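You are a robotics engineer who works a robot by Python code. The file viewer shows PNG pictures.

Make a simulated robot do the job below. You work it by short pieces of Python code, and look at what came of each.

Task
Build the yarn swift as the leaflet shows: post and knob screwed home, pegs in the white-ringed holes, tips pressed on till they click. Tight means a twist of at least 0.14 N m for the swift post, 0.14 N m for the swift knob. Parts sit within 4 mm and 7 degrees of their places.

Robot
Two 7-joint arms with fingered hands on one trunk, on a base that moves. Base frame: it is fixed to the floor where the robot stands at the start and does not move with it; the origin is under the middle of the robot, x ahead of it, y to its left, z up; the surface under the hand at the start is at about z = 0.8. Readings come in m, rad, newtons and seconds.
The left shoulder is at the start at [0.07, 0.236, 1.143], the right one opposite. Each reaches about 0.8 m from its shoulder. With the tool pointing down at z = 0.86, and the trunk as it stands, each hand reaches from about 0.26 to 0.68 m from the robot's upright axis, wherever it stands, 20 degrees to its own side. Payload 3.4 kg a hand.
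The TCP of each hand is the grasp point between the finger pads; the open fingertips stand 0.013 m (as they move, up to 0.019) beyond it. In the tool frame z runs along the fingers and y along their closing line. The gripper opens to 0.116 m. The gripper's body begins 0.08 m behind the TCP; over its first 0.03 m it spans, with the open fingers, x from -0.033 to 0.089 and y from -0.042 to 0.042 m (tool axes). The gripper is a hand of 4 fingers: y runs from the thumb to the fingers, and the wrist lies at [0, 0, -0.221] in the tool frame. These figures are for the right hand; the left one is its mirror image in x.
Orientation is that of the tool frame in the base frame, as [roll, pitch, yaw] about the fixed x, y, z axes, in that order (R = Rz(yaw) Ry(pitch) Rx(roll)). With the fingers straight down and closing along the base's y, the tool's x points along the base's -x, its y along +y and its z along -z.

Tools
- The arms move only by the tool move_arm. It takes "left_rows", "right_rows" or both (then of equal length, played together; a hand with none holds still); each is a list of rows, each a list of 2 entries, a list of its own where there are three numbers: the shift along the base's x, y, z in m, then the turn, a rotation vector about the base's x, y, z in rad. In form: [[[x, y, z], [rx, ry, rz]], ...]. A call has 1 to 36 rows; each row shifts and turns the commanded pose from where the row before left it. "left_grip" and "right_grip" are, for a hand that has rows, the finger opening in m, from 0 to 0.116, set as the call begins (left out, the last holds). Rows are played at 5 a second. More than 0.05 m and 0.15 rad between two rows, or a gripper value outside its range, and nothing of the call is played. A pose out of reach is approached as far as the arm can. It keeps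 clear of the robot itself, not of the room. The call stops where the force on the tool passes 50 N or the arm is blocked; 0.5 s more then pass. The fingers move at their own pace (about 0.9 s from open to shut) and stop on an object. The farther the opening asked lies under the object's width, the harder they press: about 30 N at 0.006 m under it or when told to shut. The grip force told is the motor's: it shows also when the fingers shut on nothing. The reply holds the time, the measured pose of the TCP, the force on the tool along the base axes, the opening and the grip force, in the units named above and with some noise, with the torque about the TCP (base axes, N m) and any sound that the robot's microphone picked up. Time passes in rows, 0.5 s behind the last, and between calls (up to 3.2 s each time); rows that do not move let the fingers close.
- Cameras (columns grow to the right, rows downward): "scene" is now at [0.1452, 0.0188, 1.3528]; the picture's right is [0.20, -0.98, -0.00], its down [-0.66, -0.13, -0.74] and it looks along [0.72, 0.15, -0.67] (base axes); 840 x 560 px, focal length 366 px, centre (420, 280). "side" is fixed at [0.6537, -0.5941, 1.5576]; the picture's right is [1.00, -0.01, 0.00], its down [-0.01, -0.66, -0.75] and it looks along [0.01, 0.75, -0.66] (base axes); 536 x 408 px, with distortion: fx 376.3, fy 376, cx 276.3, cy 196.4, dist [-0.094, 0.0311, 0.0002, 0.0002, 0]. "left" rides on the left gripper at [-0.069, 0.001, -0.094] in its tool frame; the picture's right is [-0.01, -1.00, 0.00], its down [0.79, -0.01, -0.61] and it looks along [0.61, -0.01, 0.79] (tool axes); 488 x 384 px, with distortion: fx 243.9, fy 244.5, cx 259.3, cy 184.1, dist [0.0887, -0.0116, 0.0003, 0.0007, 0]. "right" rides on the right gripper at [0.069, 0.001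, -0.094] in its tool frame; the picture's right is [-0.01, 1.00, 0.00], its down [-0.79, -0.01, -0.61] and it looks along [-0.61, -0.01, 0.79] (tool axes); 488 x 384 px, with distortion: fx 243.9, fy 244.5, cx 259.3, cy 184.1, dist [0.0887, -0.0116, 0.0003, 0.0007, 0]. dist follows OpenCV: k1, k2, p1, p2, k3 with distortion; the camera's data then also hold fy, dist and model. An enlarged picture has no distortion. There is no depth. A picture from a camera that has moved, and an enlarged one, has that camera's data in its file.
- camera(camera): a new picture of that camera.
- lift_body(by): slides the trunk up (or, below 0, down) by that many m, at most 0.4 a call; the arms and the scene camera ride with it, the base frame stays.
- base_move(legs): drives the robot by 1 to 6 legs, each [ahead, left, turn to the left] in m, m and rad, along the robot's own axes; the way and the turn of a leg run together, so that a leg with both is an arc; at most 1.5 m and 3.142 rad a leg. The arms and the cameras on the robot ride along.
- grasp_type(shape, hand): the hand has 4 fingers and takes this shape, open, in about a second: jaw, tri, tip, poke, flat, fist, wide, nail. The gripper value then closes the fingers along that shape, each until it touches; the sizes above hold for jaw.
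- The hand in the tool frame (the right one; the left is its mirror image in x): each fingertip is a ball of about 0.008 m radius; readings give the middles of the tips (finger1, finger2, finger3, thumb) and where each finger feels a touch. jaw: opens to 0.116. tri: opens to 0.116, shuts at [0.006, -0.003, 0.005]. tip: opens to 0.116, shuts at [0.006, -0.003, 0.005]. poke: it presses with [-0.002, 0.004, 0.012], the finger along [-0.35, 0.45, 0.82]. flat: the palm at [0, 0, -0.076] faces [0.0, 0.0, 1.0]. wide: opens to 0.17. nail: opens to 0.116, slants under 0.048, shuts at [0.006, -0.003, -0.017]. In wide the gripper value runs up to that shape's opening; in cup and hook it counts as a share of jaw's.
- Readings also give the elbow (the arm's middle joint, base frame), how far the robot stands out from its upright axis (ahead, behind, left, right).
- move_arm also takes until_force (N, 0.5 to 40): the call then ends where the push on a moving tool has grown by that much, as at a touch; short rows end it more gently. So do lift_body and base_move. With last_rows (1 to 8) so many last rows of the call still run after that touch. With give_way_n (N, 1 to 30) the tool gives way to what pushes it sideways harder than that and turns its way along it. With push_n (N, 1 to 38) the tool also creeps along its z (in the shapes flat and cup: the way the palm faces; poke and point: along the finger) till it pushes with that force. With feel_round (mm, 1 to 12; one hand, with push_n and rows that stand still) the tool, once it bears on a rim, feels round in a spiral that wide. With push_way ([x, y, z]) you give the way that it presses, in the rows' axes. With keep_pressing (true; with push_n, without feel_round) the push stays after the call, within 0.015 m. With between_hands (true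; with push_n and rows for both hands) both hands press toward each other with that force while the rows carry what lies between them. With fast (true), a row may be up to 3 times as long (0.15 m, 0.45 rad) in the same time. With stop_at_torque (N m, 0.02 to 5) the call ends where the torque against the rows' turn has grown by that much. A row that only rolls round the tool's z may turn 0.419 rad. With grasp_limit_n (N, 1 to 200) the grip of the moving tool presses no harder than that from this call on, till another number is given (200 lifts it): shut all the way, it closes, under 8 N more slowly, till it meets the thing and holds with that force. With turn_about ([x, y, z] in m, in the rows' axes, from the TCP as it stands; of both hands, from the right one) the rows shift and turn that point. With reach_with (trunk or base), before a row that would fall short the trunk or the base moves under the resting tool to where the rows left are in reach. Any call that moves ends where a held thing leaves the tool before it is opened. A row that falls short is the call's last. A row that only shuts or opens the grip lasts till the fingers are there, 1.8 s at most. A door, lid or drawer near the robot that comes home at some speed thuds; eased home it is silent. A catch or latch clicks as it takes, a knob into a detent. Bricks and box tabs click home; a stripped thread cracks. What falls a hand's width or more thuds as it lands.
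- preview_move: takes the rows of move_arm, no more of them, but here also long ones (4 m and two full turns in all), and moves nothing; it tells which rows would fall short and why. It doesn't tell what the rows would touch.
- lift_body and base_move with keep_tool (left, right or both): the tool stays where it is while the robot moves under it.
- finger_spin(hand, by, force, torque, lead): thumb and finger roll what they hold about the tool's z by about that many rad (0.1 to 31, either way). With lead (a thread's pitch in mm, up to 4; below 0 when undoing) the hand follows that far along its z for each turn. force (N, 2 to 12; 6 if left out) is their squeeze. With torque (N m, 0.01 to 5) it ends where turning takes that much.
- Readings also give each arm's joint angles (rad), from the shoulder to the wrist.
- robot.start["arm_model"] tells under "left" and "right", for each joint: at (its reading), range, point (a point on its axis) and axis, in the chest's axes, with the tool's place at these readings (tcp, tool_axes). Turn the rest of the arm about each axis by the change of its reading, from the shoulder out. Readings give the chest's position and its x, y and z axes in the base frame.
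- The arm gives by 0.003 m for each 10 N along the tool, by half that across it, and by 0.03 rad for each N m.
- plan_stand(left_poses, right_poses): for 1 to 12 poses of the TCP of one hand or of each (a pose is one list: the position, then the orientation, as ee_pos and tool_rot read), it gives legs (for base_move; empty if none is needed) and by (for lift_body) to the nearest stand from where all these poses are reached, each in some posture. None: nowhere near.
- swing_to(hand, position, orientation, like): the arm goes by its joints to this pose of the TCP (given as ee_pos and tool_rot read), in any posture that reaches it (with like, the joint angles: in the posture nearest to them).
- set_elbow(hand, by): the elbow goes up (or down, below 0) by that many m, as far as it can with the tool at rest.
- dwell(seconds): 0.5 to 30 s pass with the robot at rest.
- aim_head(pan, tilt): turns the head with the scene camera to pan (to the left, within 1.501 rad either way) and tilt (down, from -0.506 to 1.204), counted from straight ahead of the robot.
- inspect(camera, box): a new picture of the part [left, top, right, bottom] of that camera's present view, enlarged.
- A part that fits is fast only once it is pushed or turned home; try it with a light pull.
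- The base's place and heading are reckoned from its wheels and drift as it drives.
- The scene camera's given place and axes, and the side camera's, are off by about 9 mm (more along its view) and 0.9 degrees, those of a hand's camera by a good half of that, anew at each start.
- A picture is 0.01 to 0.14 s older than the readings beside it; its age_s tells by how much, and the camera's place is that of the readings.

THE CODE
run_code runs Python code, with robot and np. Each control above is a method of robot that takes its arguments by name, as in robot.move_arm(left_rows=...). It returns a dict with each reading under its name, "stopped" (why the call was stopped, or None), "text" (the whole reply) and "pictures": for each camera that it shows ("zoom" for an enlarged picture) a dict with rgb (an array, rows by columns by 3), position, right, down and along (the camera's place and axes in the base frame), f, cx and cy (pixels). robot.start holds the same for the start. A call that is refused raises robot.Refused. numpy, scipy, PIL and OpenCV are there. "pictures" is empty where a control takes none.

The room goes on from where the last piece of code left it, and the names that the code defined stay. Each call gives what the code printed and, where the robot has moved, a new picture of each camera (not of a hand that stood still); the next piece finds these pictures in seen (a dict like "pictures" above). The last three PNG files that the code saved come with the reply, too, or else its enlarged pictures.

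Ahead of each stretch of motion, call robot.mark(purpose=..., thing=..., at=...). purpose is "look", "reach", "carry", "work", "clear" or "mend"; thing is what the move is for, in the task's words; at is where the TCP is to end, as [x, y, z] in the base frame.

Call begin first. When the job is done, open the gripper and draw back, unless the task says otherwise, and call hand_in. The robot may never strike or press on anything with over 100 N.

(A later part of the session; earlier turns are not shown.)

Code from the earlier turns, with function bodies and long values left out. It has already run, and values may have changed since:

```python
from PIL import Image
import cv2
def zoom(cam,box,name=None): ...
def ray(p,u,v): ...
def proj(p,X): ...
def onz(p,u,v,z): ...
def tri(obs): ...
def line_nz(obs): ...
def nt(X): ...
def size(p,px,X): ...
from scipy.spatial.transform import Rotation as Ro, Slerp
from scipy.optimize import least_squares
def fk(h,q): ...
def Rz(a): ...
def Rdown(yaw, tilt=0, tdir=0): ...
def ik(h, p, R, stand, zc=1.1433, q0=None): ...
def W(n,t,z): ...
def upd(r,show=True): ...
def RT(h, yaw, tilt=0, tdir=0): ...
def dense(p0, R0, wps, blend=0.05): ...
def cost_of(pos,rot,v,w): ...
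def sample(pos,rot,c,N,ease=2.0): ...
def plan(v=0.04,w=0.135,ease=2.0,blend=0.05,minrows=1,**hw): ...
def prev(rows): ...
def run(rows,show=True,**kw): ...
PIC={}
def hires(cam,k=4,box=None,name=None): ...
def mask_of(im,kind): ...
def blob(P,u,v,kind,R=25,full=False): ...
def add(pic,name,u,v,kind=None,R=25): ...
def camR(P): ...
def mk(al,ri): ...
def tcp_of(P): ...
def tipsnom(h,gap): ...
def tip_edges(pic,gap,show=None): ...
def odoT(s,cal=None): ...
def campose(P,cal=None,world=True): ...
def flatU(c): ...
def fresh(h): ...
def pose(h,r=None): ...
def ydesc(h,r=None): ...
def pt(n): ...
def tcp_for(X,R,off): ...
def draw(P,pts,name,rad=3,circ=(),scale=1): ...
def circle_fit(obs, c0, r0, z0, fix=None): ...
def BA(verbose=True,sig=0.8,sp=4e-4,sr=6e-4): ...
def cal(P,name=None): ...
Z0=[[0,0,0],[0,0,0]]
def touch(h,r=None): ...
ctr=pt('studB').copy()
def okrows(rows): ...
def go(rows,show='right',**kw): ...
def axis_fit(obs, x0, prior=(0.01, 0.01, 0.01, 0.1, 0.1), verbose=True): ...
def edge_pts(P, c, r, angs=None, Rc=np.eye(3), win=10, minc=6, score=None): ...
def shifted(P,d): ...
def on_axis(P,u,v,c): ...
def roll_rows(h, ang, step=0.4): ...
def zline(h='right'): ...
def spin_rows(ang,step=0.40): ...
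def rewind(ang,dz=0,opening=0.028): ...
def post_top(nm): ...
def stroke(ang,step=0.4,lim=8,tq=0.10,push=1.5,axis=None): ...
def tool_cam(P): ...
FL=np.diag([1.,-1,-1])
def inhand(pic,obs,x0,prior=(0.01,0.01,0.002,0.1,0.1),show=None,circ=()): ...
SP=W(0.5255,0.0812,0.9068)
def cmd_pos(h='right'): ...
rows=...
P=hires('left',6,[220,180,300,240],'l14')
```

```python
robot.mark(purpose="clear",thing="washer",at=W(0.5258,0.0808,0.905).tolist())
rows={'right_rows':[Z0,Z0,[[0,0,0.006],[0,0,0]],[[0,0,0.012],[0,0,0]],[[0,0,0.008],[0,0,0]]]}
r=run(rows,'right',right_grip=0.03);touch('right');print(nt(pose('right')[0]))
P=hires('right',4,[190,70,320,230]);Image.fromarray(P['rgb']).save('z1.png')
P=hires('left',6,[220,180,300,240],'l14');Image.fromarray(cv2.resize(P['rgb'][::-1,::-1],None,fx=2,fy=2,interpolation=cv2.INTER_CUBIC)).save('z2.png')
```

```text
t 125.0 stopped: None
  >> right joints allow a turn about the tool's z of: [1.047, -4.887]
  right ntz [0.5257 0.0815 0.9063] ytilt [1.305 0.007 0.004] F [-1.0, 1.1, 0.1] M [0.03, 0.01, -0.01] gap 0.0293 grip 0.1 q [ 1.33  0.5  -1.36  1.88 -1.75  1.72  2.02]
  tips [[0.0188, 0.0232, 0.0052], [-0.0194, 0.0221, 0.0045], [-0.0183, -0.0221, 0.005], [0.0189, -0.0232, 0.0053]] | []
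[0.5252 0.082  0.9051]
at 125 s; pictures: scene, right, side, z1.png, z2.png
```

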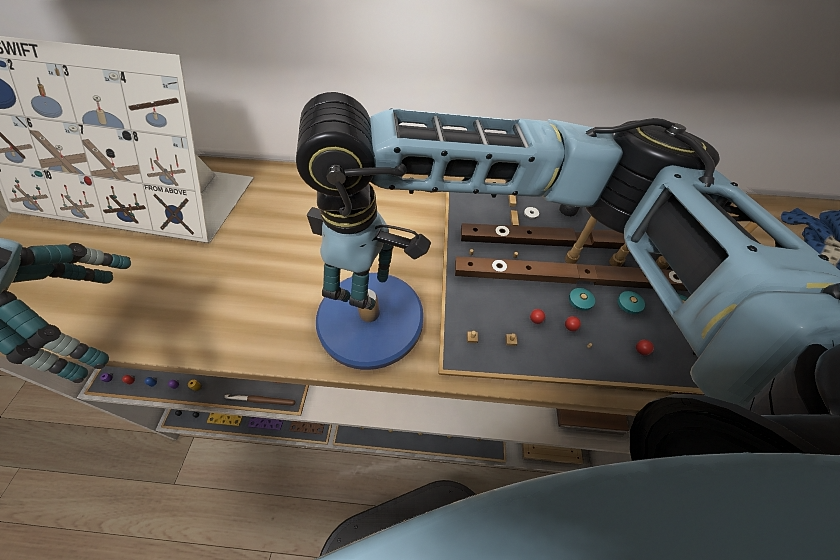

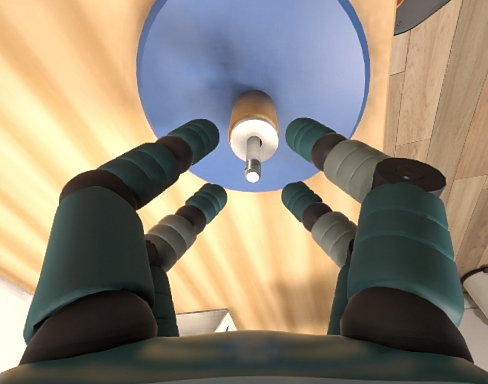

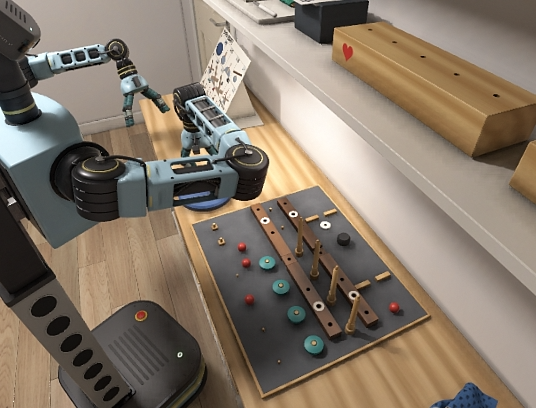

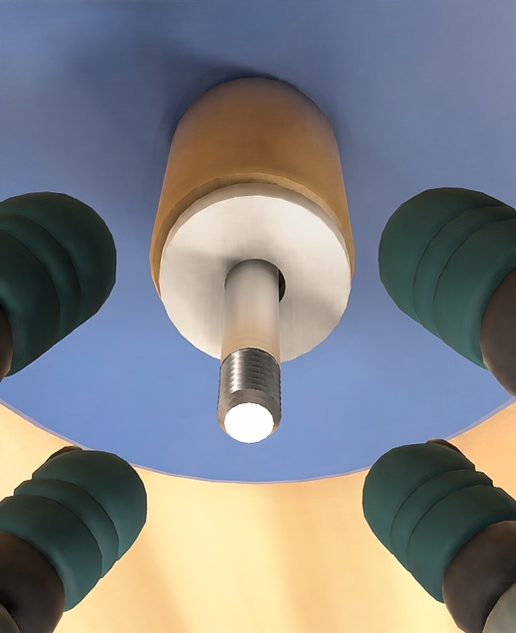

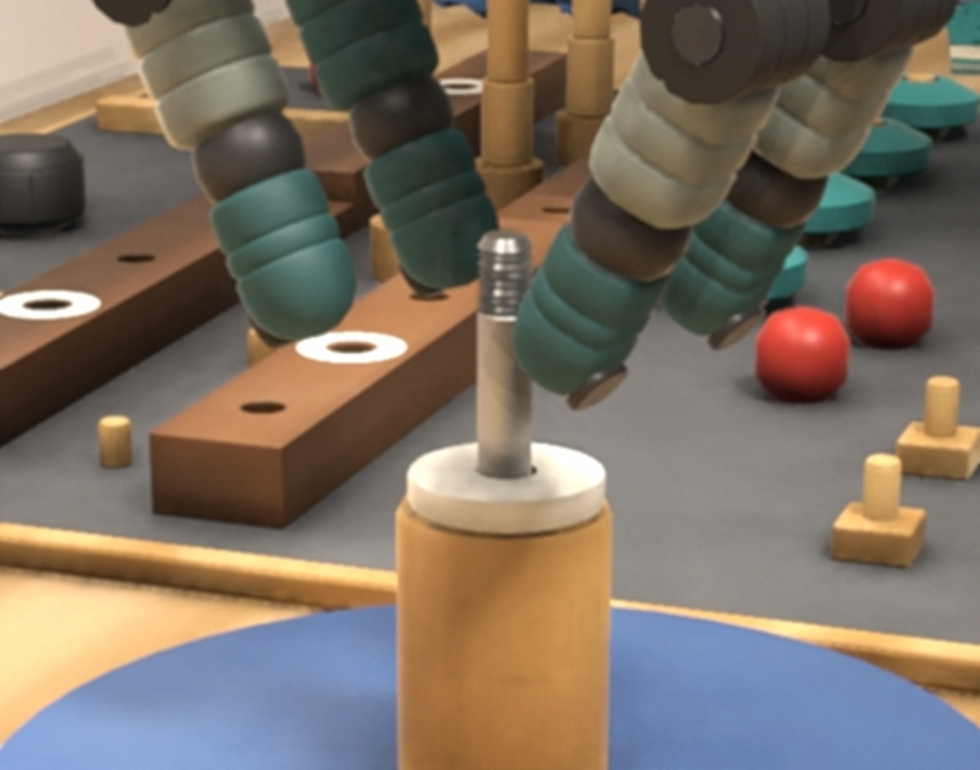

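```python
zt=pt('U4')[2]
P=cal('h3')
for nm,uvs in dict(Uleft=[(466,232),(465,263)],Unotch=[(826,253),(833,292),(880,256),(889,297)],Uright=[(1245,281),(1266,322)],Lleft=[(484,132),(482,160)],Lnotch=[(819,148),(871,152),(879,179)],Lright=[(1208,165),(1226,201)]).items():
    print(nm,[nt(onz(P,*uv,zt))[:2] for uv in uvs])
P=cal('s0')
for nm,uvs in dict(Uright=[(935,1207),(1001,1178)],Lright=[(1126,1143),(1188,1117)],Uleft=[(537,541),(584,527)],Lleft=[(671,512),(716,498)],Unotch=[(692,796),(744,779),(719,841),(774,821)]).items():
    print(nm,[nt(onz(P,*uv,zt))[:2] for uv in uvs])
print('U bottom',nt(on_axis(P,939,1225,onz(P,935,1207,zt))))
for n in ('L1','L7','U1','U4','U7','peg1','peg2','peg3','peg4','d1','d2'): print(n,nt(pt(n)))
```

```text
Uleft [array([ 0.6476, -0.055 ]), array([ 0.6246, -0.0545])]
Unotch [array([ 0.6462, -0.2646]), array([ 0.6181, -0.2634]), array([ 0.6461, -0.2957]), array([ 0.6167, -0.2946])]
Uright [array([ 0.642 , -0.5027]), array([ 0.6135, -0.5029])]
Lleft [array([ 0.7292, -0.066 ]), array([ 0.7053, -0.0647])]
Lnotch [array([ 0.7301, -0.2757]), array([ 0.729 , -0.3077]), array([ 0.7065, -0.3079])]
Lright [array([ 0.7325, -0.5161]), array([ 0.7032, -0.5157])]
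Uright [array([ 0.6115, -0.5043]), array([ 0.6434, -0.5052])]
Lright [array([ 0.7003, -0.5147]), array([ 0.7318, -0.5162])]
Uleft [array([ 0.6191, -0.0552]), array([ 0.6485, -0.0559])]
Lleft [array([ 0.6999, -0.066 ]), array([ 0.7294, -0.0664])]
Unotch [array([ 0.6168, -0.264 ]), array([ 0.6454, -0.2654]), array([ 0.6163, -0.2952]), array([ 0.6465, -0.2959])]
U bottom [ 0.6137 -0.5062  0.8124]
L1 [ 0.7147 -0.0903  0.8259]
L7 [ 0.717  -0.4908  0.826 ]
U1 [ 0.6335 -0.0795  0.8258]
U4 [ 0.6312 -0.2798  0.8259]
U7 [ 0.6288 -0.48    0.8259]
peg1 [ 0.6679 -0.2632  0.941 ]
peg2 [ 0.6677 -0.3439  0.9412]
peg3 [ 0.6664 -0.4238  0.9414]
peg4 [ 0.6656 -0.5042  0.9412]
d1 [ 0.5784 -0.2631  0.8276]
d2 [ 0.5773 -0.3429  0.8277]
at 125 s; pictures: none, as the robot has not moved
```

```python
p,R=pose('right');RR=RT('right',1.5765)
g=W(0.7159,-0.3035,0.822)
robot.mark(purpose="reach",thing="lower arm",at=g.tolist())
wps=[(p+[0,0,0.04],None,0.03),(W(0.63,-0.12,0.968),RR,0.1),(g+[0,0,0.146],RR,0.012),(g+[0,0,0.12],RR)]
r=go(plan(v=0.04,right=wps),right_grip=0.042);print(nt(pose('right')[0]))
P=hires('right',3,[110,0,488,340],'r13')
C=[(pt(n),0.0045) for n in ('L1','L2','L3','L5','L6','U4','U3','U5')]+[(pt(n),0.003) for n in ('peg1','peg2','peg3')]
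draw(cal('r13'),[g+[0,0,0.004]],'z1.png',circ=C)
P=hires('left',6,[235,200,325,290],'l15');Image.fromarray(cv2.resize(P['rgb'][::-1,::-1],None,fx=1.5,fy=1.5,interpolation=cv2.INTER_CUBIC)).save('z2.png')
```

```text
rows 15
t 129.2 stopped: None
  >> right joints allow a turn about the tool's z of: [2.443, -3.491]
  right ntz [ 0.7179 -0.3043  0.9425] ytilt [ 1.572  0.001 -0.002] F [0.5, -0.2, 0.2] M [0.02, -0.02, -0.02] gap 0.0413 grip 0.0 q [ 1.3   1.44 -1.2   1.6  -1.61  1.68  0.57]
[ 0.7164 -0.3029  0.9431]
at 129 s; pictures: scene, right, side, z1.png, z2.png
```

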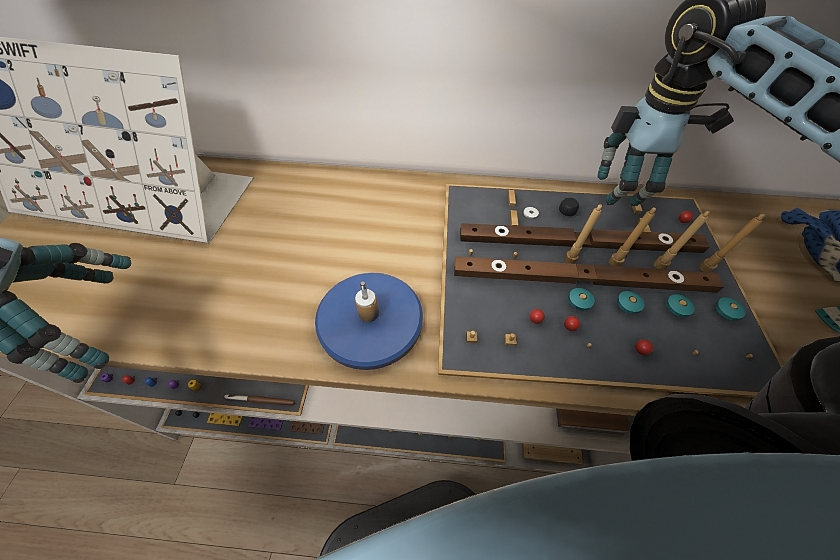

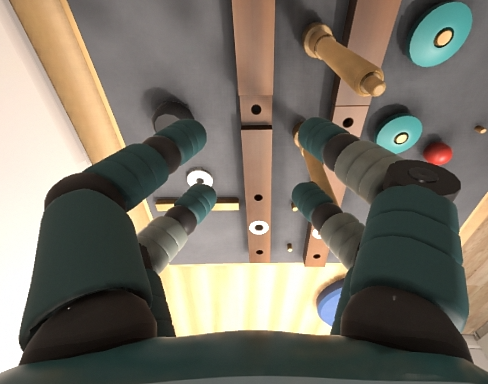

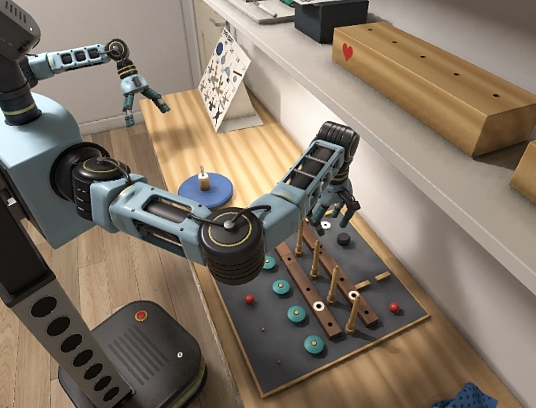

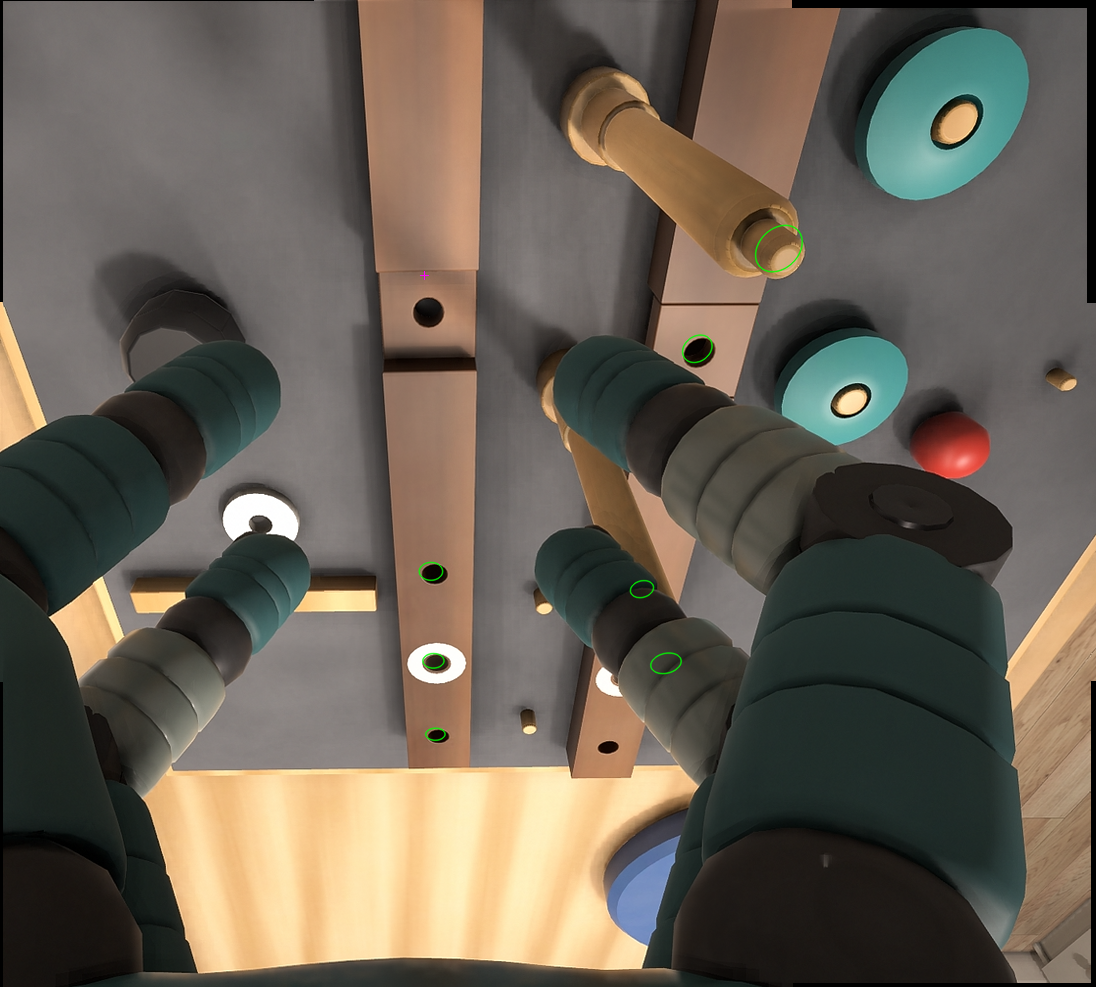

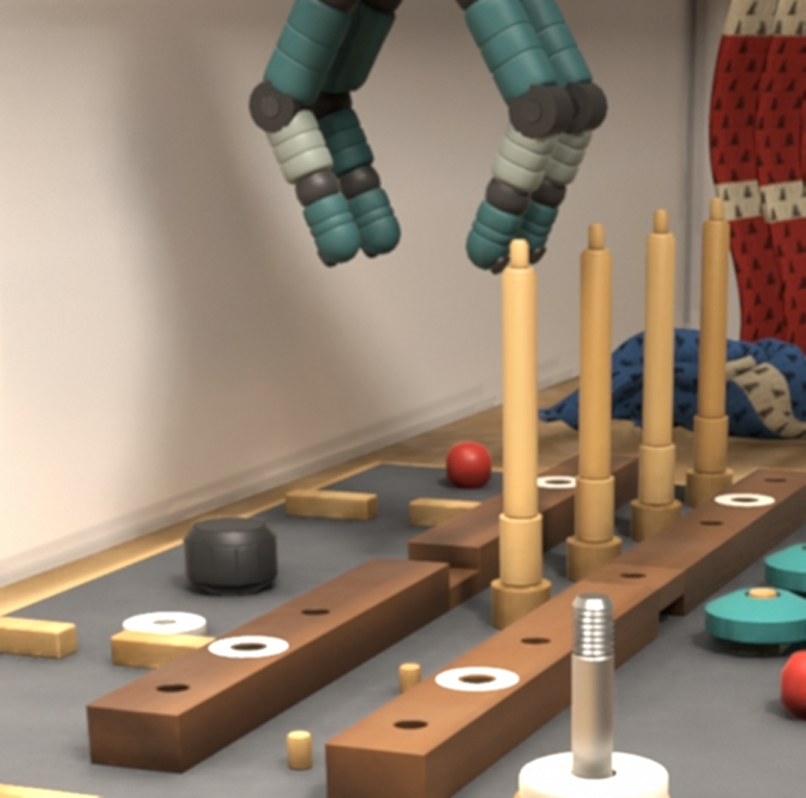

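```python
g=W(0.7155,-0.3032,0.8225)
r=go(plan(v=0.015,right=[(g+[0,0,0.10],RR,0.005),(g,RR)]));print(nt(pose('right')[0]));touch('right')
P=hires('right',3,[130,60,390,300],'r14');Image.fromarray(P['rgb']).save('z1.png')
P=hires('left',6,[235,180,325,270],'l15');Image.fromarray(cv2.resize(P['rgb'][::-1,::-1],None,fx=1.5,fy=1.5,interpolation=cv2.INTER_CUBIC)).save('z2.png')
```

```text
rows 11
t 131.8 stopped: None
  >> right joints allow a turn about the tool's z of: [2.443, -3.491]
  right ntz [ 0.715  -0.3054  0.8198] ytilt [ 1.582 -0.001 -0.002] F [0.9, -0.2, 1.4] M [0.01, 0.02, 0.04] gap 0.0414 grip 0.1 q [ 1.15  1.4  -1.39  1.55 -1.64  1.34  0.55]
[ 0.7161 -0.3059  0.8218]
  tips [[0.0193, 0.0287, 0.005], [-0.019, 0.0286, 0.0047], [-0.0191, -0.0288, 0.0048], [0.0187, -0.0287, 0.005]] | ['right_touch: [-, [-0.019, 0.0311, 0.014], -, -]']
at 132 s; pictures: scene, right, side, z1.png, z2.png
```

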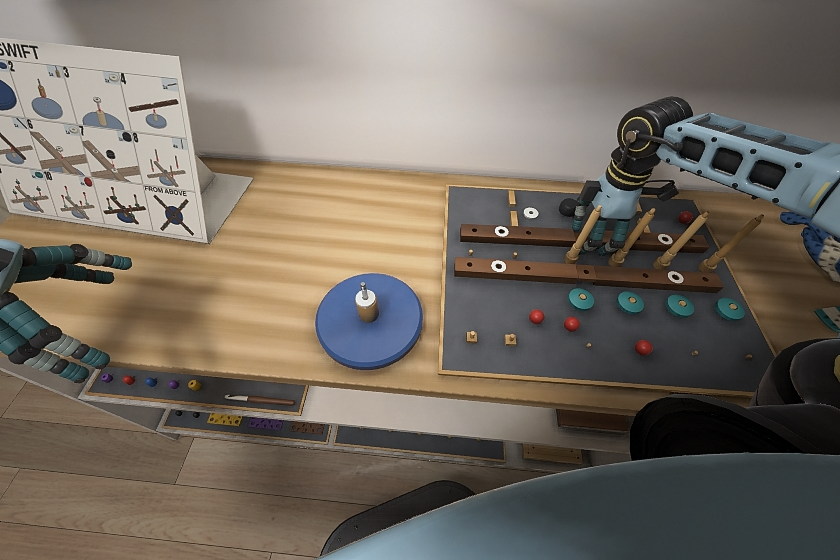

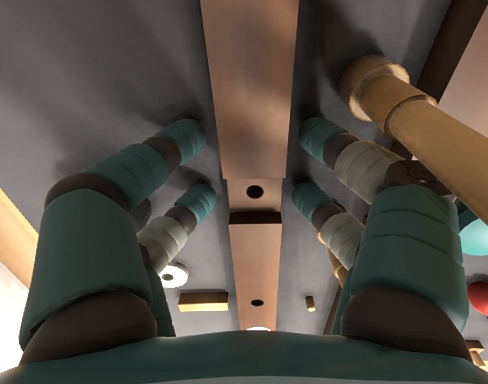

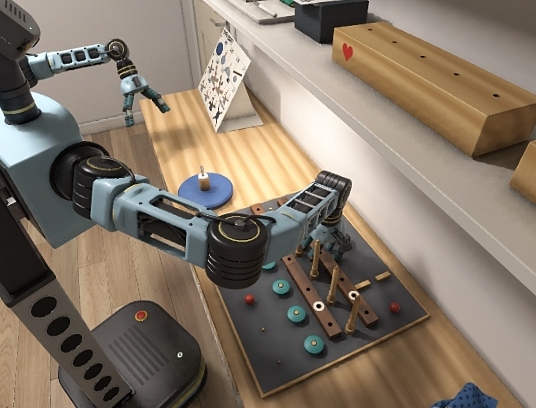

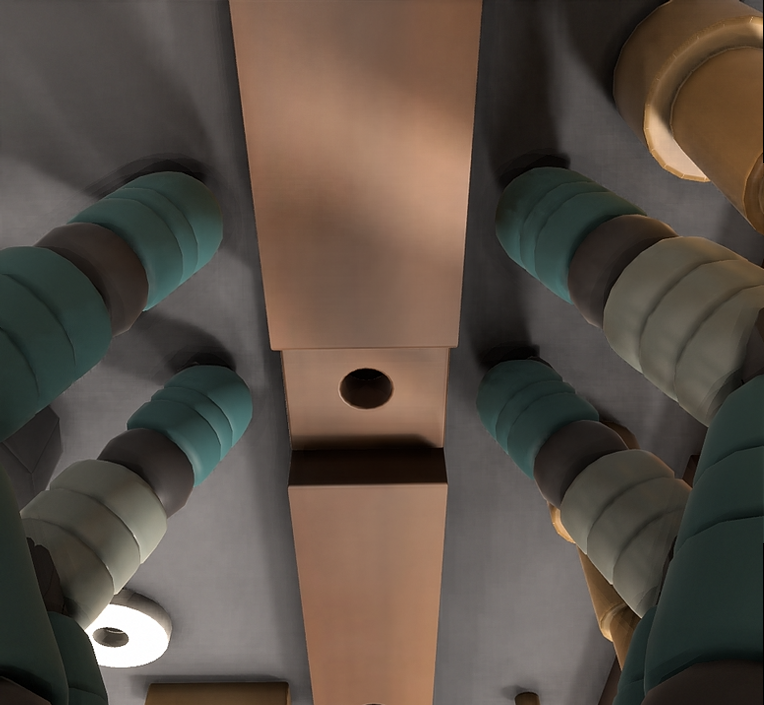

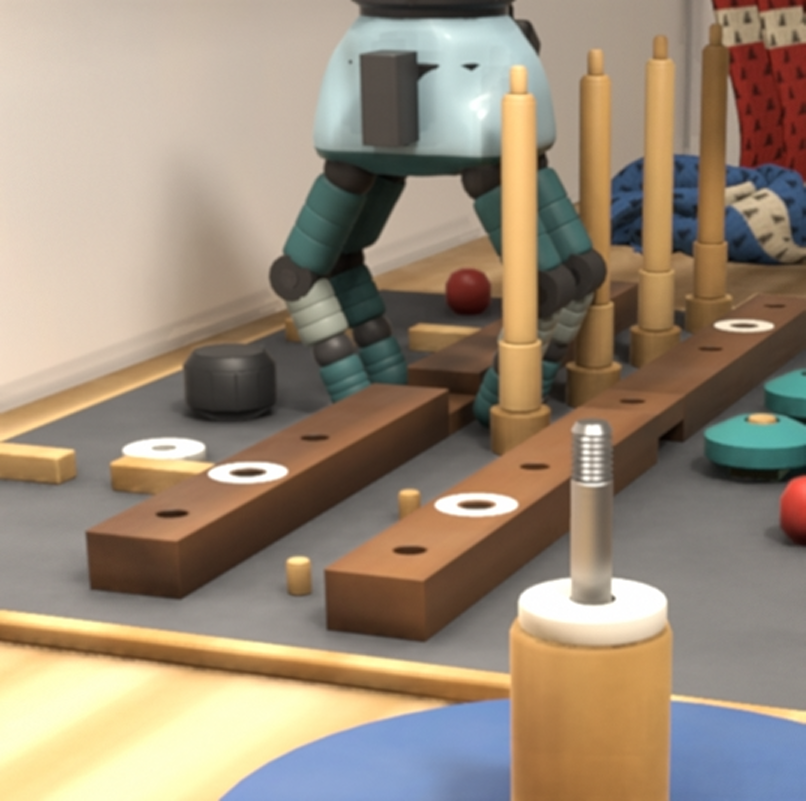

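```python
r=upd(robot.move_arm(right_rows=[[W(0,0.0015,0.0003).tolist(),[0,0,0]]]+[Z0]*6,right_grip=0.0,grasp_limit_n=18),'right');touch('right')
p,R=pose('right')
robot.mark(purpose="carry",thing="lower arm",at=[ctr[0],ctr[1],0.93])
r=go(plan(v=0.008,ease=1.5,right=[(p+[0,0,0.02],RR)]));touch('right');print(nt(pose('right')[0]))
P=hires('right',3,[130,0,390,340],'r15');Image.fromarray(P['rgb']).save('z1.png')
P=hires('left',6,[235,180,325,270],'l16');Image.fromarray(cv2.resize(P['rgb'][::-1,::-1],None,fx=1.5,fy=1.5,interpolation=cv2.INTER_CUBIC)).save('z2.png')
```

```text
t 133.6 stopped: None
  >> right joints allow a turn about the tool's z of: [2.443, -3.491]
  right ntz [ 0.7165 -0.304   0.8216] ytilt [ 1.582 -0.001 -0.   ] F [-0.7, 0.0, 0.9] M [0.02, 0.11, 0.01] gap 0.027 grip 18.4 q [ 1.15  1.4  -1.39  1.55 -1.64  1.34  0.55]
  tips [[0.0186, 0.0205, 0.0037], [-0.0193, 0.0199, 0.0043], [-0.0193, -0.0202, 0.0044], [0.0184, -0.0212, 0.0037]] | ['right_mean force: [-0.65, -0.11, 1.83]', 'right_touch: [[0.0186, 0.0148, 0.0036], [-0.0185, 0.0151, 0.0065], [-0.0189, -0.015, 0.0039], [0.0185, -0.0151, 0.0047]]']
rows 5
t 135.1 stopped: None
  >> right joints allow a turn about the tool's z of: [2.443, -3.491]
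  right ntz [ 0.7165 -0.3037  0.8412] ytilt [ 1.582  0.002 -0.002] F [0.3, -0.2, -2.3] M [-0.03, 0.01, 0.0] gap 0.025 grip 18.1 q [ 1.18  1.42 -1.36  1.57 -1.63  1.39  0.56]
  tips [[0.0186, 0.0205, 0.0037], [-0.0188, 0.0136, 0.0031], [-0.0193, -0.0138, 0.0028], [0.0184, -0.0212, 0.0037]] | ['right_touch: [[0.0192, 0.0154, 0.0042], [-0.0184, 0.0157, 0.0122], [-0.0182, -0.0151, 0.0104], [0.0189, -0.0157, 0.0037]]']
[ 0.7171 -0.304   0.8414]
at 135 s; pictures: scene, right, side, z1.png, z2.png
```

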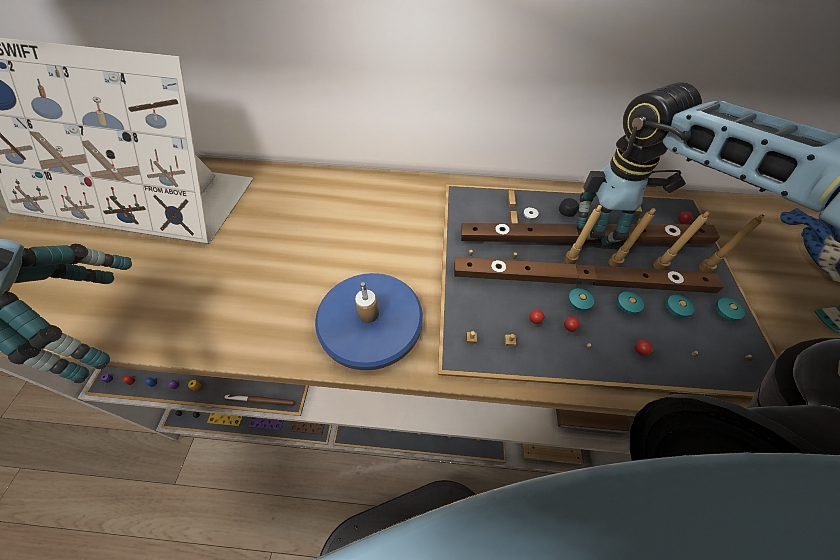

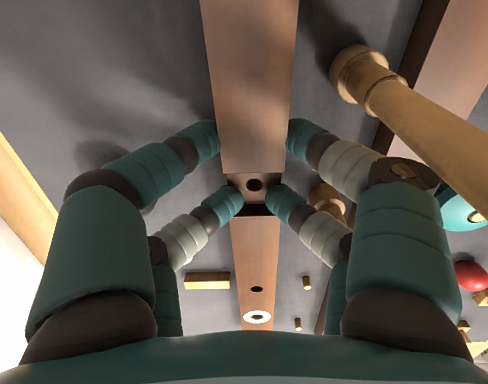

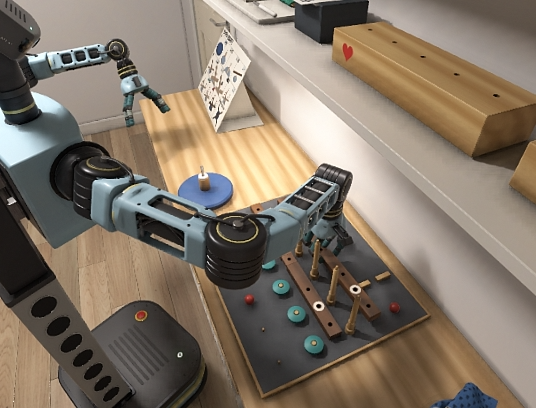

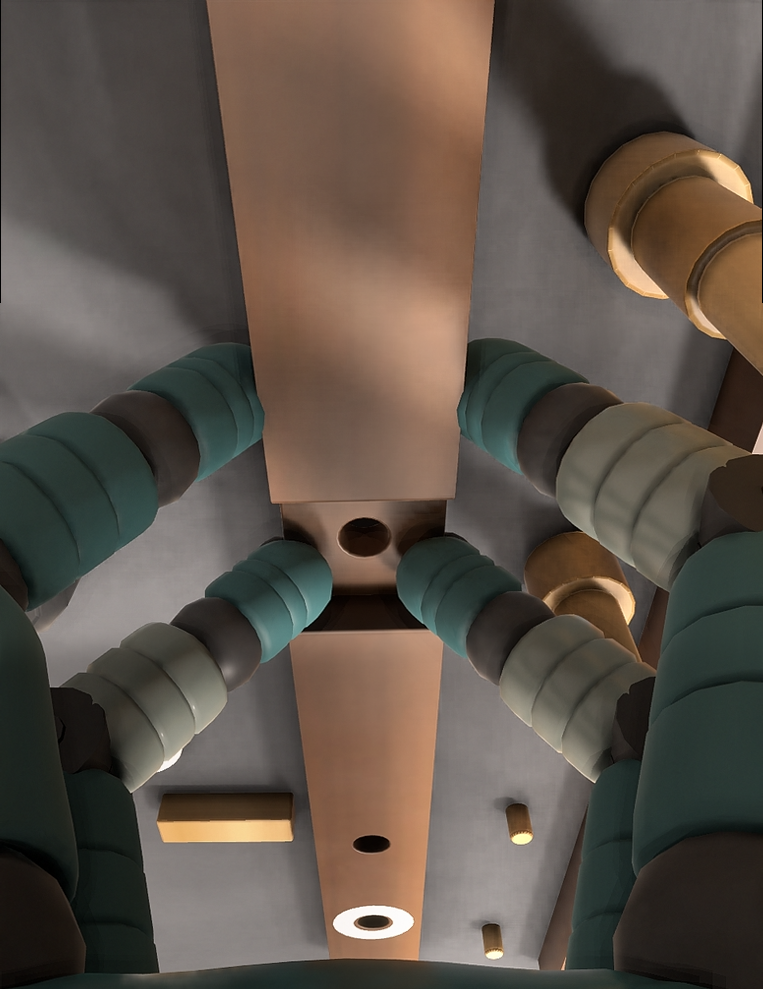

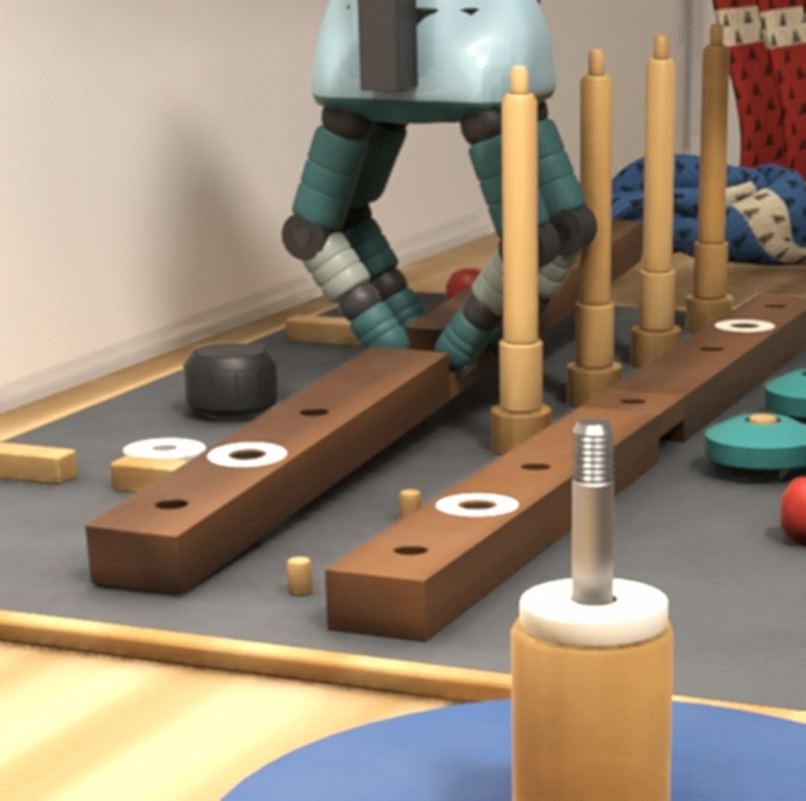

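```python
Ps,Ph,Pr=cal('s0'),cal('h3'),cal('r15')
print('left block corner (near, -t side)',tri([(Ps,819,619),(Pr,291,821)])[0][2], nt(tri([(Ps,881,598),(Pr,160,821)])[0]),nt(tri([(Ps,872,588),(Ph,631,94),(Pr,166,841)])[0]))
for z in (0.8155,):
    print('left',[nt(onz(Pr,*uv,z))[:2] for uv in [(291,821),(160,821),(166,841),(291,841)]])
    print('right',[nt(onz(Ps,*uv,z))[:2] for uv in [(1063,946),(1132,917),(1143,932),(1076,961)]])
print('knob',circle_fit([(Ps,[(979,692),(1005,676),(1033,690),(1005,712)]),(Ph,[(788,70),(810,56),(830,68),(808,84)])],W(0.8,-0.27,0),0.013,0.83))
kn=circle_fit([(Ps,[(979,692),(1005,676),(1033,690),(1005,712)]),(Ph,[(788,70),(810,56),(830,68),(808,84)])],W(0.8,-0.27,0),0.013,0.83)[0];print(nt(kn[:3]),nt(pt('tip4')),nt(pt('wfar')))
```

```text
left block corner (near, -t side) 0.8179903363742212 [ 0.7788 -0.1759  0.8186] [ 0.7791 -0.1646  0.8174]
left [array([ 0.7406, -0.17  ]), array([ 0.7801, -0.171 ]), array([ 0.7803, -0.1598]), array([ 0.7415, -0.1587])]
right [array([ 0.739, -0.414]), array([ 0.7784, -0.4145]), array([ 0.778 , -0.4238]), array([ 0.7397, -0.4236])]
knob (array([0.8392, 0.0593, 0.8325, 0.0138]), np.float64(0.88))
[ 0.7939 -0.2785  0.8325] [ 0.7848 -0.5059  0.8184] [ 0.7822 -0.2062  0.8131]
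at 135 s; pictures: none, as the robot has not moved
```

```python
p,R=pose('right');Rp=RT('right',1.5765,0.077,np.pi/2)
g=W(0.748,-0.347,0.839)
robot.mark(purpose="mend",thing="lower arm",at=g.tolist())
wps=[(W(0.717,-0.304,0.856),RR,0.008),(W(0.747,-0.305,0.857),RT('right',1.5765,0.02,np.pi/2),0.01),(W(0.748,-0.345,0.853),Rp,0.008),(g,Rp)]
r=go(plan(v=0.012,right=wps));touch('right')
P=hires('left',6,[235,180,325,270],'l17');Image.fromarray(cv2.resize(P['rgb'][::-1,::-1],None,fx=1.5,fy=1.5,interpolation=cv2.INTER_CUBIC)).save('z2.png')
zoom('side',[270,190,420,330],'z1.png');
```

```text
rows 10
t 138.0 stopped: None
  >> right joints allow a turn about the tool's z of: [2.618, -3.316]
  right ntz [ 0.7448 -0.3474  0.8391] ytilt [1.574 0.01  0.069] F [0.3, -0.7, -1.5] M [-0.04, -0.04, 0.01] gap 0.0243 grip 18.0 q [ 1.15  1.4  -1.33  1.34 -1.54  1.35  0.33]
  tips [[0.0186, 0.0205, 0.0037], [-0.0188, 0.0136, 0.0031], [-0.0187, -0.0148, 0.003], [0.0184, -0.0212, 0.0037]] | ['right_touch: [[0.0181, 0.0145, 0.0042], [-0.0188, 0.0152, 0.0122], [-0.0172, -0.0151, 0.0123], [0.0187, -0.0152, 0.0038]]']
at 138 s; pictures: scene, right, side, z2.png, z1.png
```

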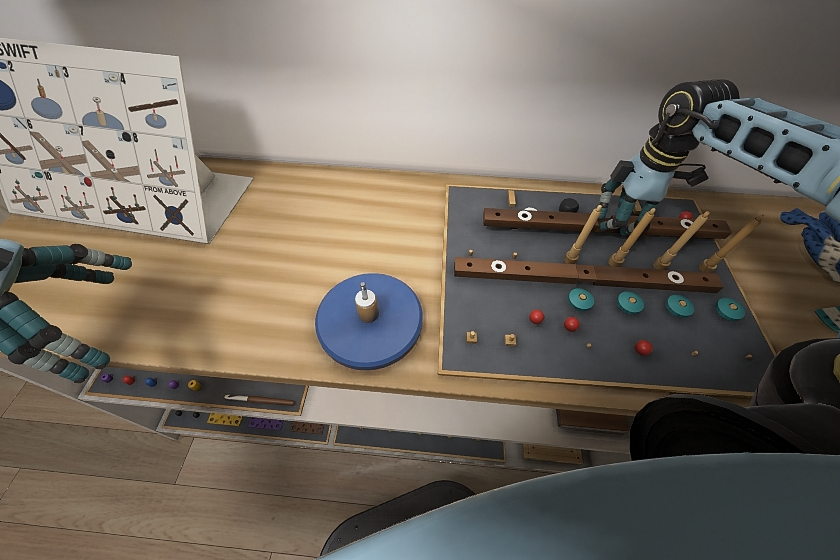

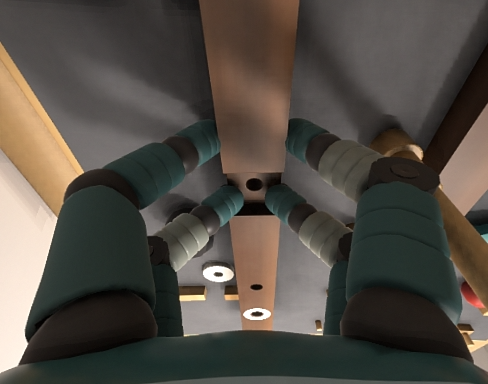

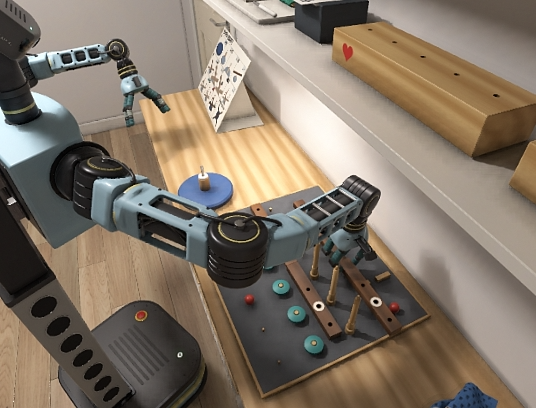

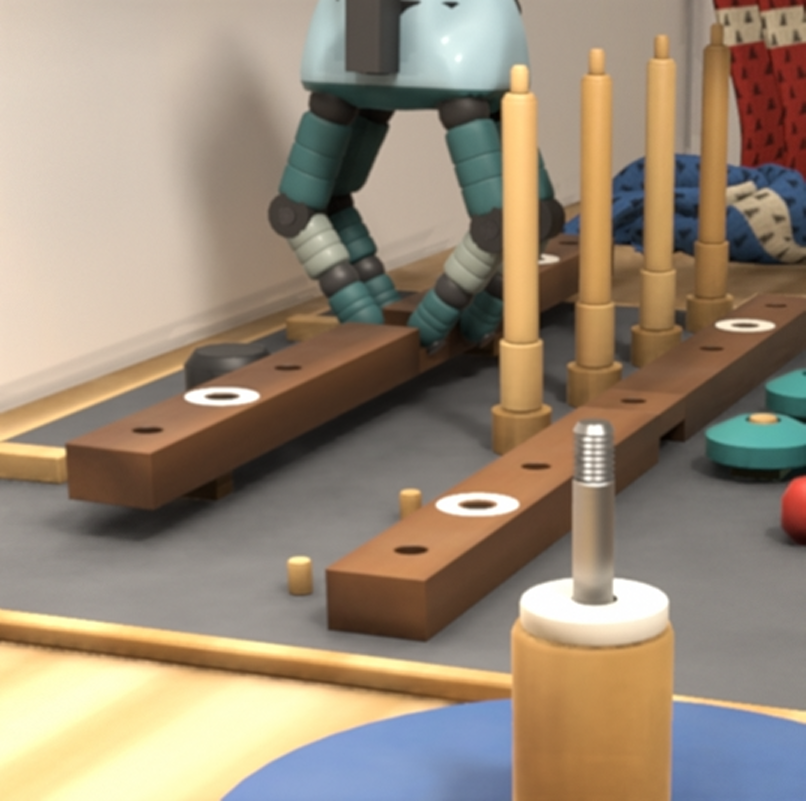

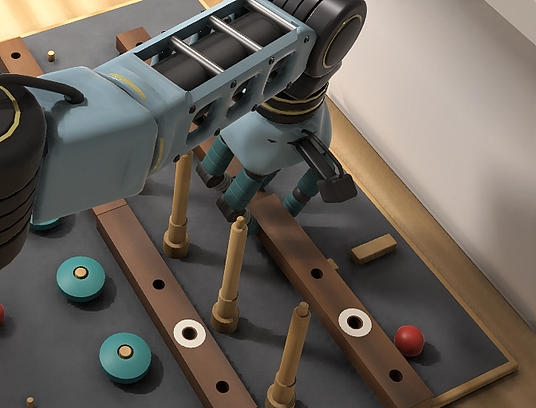

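```python
p,R=pose('right');print(nt(p))
g=W(0.7485,-0.347,0.829)
r=go(plan(v=0.002,ease=0,right=[(W(0.7485,-0.347,0.837),R,0.001),(g,R)]),until_force=2.5);touch('right')
p,R=pose('right');print(nt(p))
g=W(0.748,-0.3335,0.829)
rows=plan(v=0.006,ease=1,right=[(g,RR)]);rows['right_rows']=[Z0,Z0]+rows['right_rows']
r=go(rows,right_grip=0.04);print(nt(pose('right')[0]))
P=hires('right',3,[130,60,390,340],'r16');Image.fromarray(P['rgb']).save('z1.png')
P=hires('left',6,[235,180,325,270],'l18');Image.fromarray(cv2.resize(P['rgb'][::-1,::-1],None,fx=1.5,fy=1.5,interpolation=cv2.INTER_CUBIC)).save('z2.png')
```

```text
[ 0.7454 -0.3486  0.8397]
rows 7
t 139.7 stopped: stopped in row 6 (right hand): the force on the tool changed by as much as was asked; the commanded pose now lies on the row's line, as far along as the tool got
  >> right joints allow a turn about the tool's z of: [2.618, -3.316] | stopped in row 6 (right hand): the force on the tool changed by as much as was asked; the commanded pose now lies on the row's line, as far along as the tool got
  right ntz [ 0.7486 -0.3442  0.8358] ytilt [1.574 0.007 0.077] F [-0.4, -0.1, -0.5] M [-0.05, -0.04, 0.0] gap 0.0243 grip 17.8 q [ 1.15  1.38 -1.33  1.31 -1.53  1.35  0.32]
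  tips [[0.0186, 0.0205, 0.0037], [-0.0188, 0.0136, 0.0031], [-0.0187, -0.0148, 0.003], [0.0184, -0.0212, 0.0037]] | ['right_touch: [[0.0195, 0.0148, 0.0034], [-0.0194, 0.0151, 0.012], [-0.0178, -0.0155, 0.0119], [0.0187, -0.0153, 0.004]]']
[ 0.7489 -0.3445  0.8367]
rows 6
t 141.8 stopped: None
  >> right joints allow a turn about the tool's z of: [2.443, -3.316]
  right ntz [ 0.7488 -0.3329  0.8281] ytilt [ 1.581  0.001 -0.005] F [0.2, -0.3, -0.4] M [0.01, -0.02, 0.03] gap 0.039 grip 0.1 q [ 1.16  1.34 -1.34  1.34 -1.63  1.38  0.41]
[ 0.7492 -0.3333  0.8279]
at 142 s; pictures: scene, right, side, z1.png, z2.png
```

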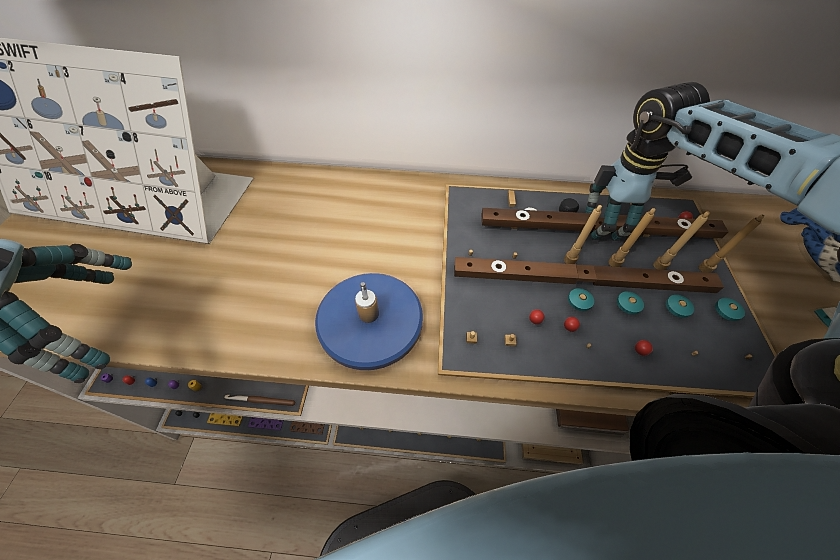

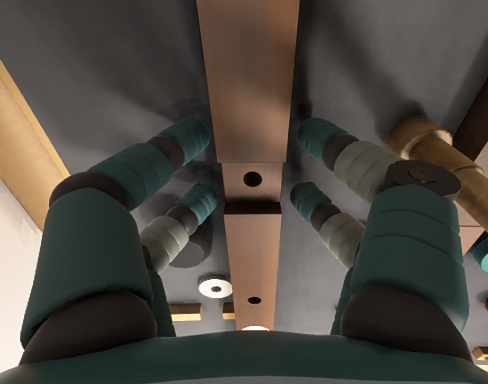

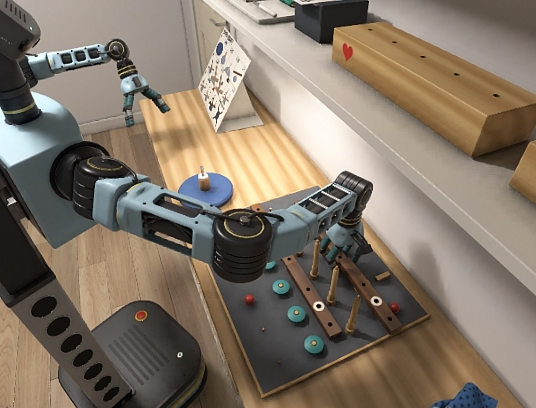

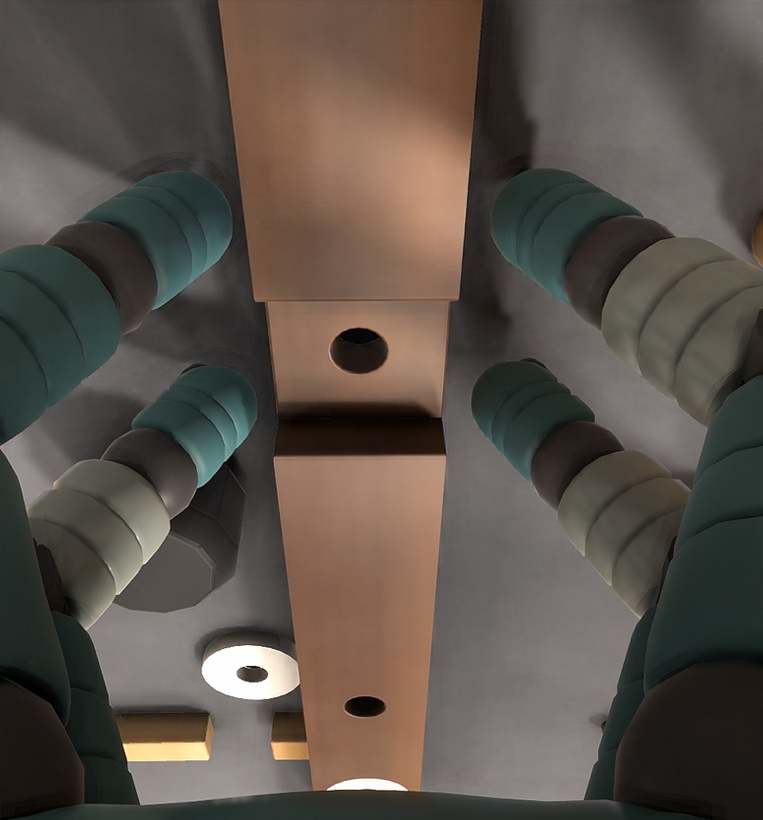

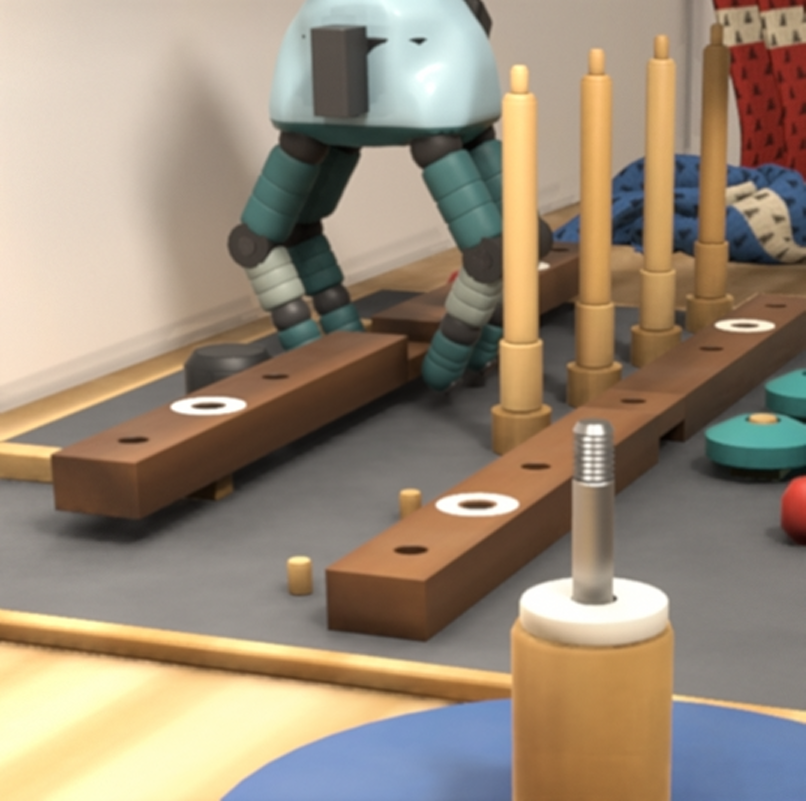

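```python
def bar_fit(pic,pts,edges=(),x0=(0,0,-0.008),verbose=True):
    # pts: [((X,Y,Z),(u,v))] bar frame = flipped tool frame (x,-y,-z); edges: [(Y,Z,(u,v))]
    P=tool_cam(PIC[pic]);o=P['position']
    def f(x):
        Rb=Ro.from_rotvec(x[3:]).as_matrix();e=[]
        for X,uv in pts: e+=list(proj(P,x[:3]+Rb@np.array(X))-uv)
        for Y,Zz,uv in edges:
            a=proj(P,x[:3]+Rb@np.array([0.03,Y,Zz]));b=proj(P,x[:3]+Rb@np.array([-0.03,Y,Zz]));n=np.array([b[1]-a[1],a[0]-b[0]]);e.append((np.array(uv)-a)@n/np.linalg.norm(n))
        return np.r_[e,x[3:]/0.05]
    s=least_squares(f,np.r_[FL@np.array(x0),0,0,0],x_scale=[1e-3]*3+[1e-2]*3)
    c=FL@s.x[:3];Rb=FL@Ro.from_rotvec(s.x[3:]).as_matrix()
    if verbose: print(' bar top centre in tool',c,'rot (flipped frame)',s.x[3:],'res px',np.round(np.abs(s.fun[:-3]).max(),1))
    return c,Rb
NW=0.0153
c,Rb=bar_fit('r16',[((NW,.015,0),(254,300)),((NW,-.015,0),(458,299)),((-NW,.015,0),(274,457)),((-NW,-.015,0),(445,455)),((0,0,-.009),(359,350.5)),((-.1,0,0),(365,706))],[(.015,0,(219,2)),(-.015,0,(482,2))])
p,R=pose('right');print('top z',(p+R@c)[2])
```

```text
bar top centre in tool [-0.0028 -0.0005 -0.0072] rot (flipped frame) [ 0.0015  0.0081 -0.011 ] res px 3.2
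top z 0.8350921038565041
at 142 s; pictures: none, as the robot has not moved
```

```python
sh=R@np.array([-0.0028,-0.0005,0])
r=upd(robot.move_arm(right_rows=[[sh.tolist(),[0,0,-0.008]]]+[Z0]*6,right_grip=0.0,grasp_limit_n=24),'right');touch('right')
assert all(abs(abs(t[1])-0.021)<0.003 for t in r['right_fingertips'])
p,R=pose('right');RR=RT('right',0.785)
g=np.array([SP[0],SP[1],0.9235])
robot.mark(purpose="carry",thing="lower arm",at=g.tolist())
wps=[(np.r_[p[:2],0.968],R,0.02),(W(0.68,-0.2,0.969),RT('right',1.5),0.06),(g+[0,0,0.045],RR,0.035),(g,RR)]
r=go(plan(v=0.03,ease=3,right=wps));touch('right');print(nt(pose('right')[0]))
P=hires('right',3,[130,0,390,340],'r17');Image.fromarray(P['rgb']).save('z1.png')
P=hires('left',6,[220,190,300,250],'l19');Image.fromarray(cv2.resize(P['rgb'],None,fx=2,fy=2,interpolation=cv2.INTER_CUBIC)).save('z2.png')
```

```text
t 143.4 stopped: None
  >> right joints allow a turn about the tool's z of: [2.443, -3.316]
  right ntz [ 0.7495 -0.3299  0.8264] ytilt [ 1.572  0.002 -0.004] F [0.6, -0.3, 0.3] M [0.02, -0.01, 0.02] gap 0.0259 grip 23.9 q [ 1.16  1.33 -1.34  1.34 -1.63  1.38  0.42]
  tips [[0.0189, 0.0209, 0.0045], [-0.0195, 0.02, 0.0048], [-0.0189, -0.0192, 0.0033], [0.0186, -0.0188, 0.0036]] | ['right_mean force: [-0.17, -0.34, 0.06]', 'right_touch: [[0.0193, 0.0164, 0.0033], [-0.0191, 0.0168, 0.0043], [-0.0189, -0.014, 0.0034], [0.0193, -0.0147, 0.0038]]']
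rows 25
t 149.6 stopped: None
  >> right joints allow a turn about the tool's z of: [0.524, -5.411]
  right ntz [0.5241 0.0796 0.923 ] ytilt [ 0.788  0.005 -0.006] F [0.5, 0.6, -1.7] M [0.01, -0.01, 0.02] gap 0.0261 grip 23.5 q [ 1.42  0.52 -1.41  1.88 -1.67  1.7   2.55]
  tips [[0.0182, 0.0197, 0.0038], [-0.0192, 0.0201, 0.0035], [-0.0189, -0.0192, 0.0033], [0.0181, -0.0192, 0.0047]] | ['right_touch: [[0.0191, 0.0164, 0.0042], [-0.0188, 0.0149, 0.0039], [-0.0188, -0.015, 0.0041], [0.0173, -0.0139, 0.0038]]']
[0.5247 0.0806 0.9247]
at 150 s; pictures: scene, right, side, z1.png, z2.png
```

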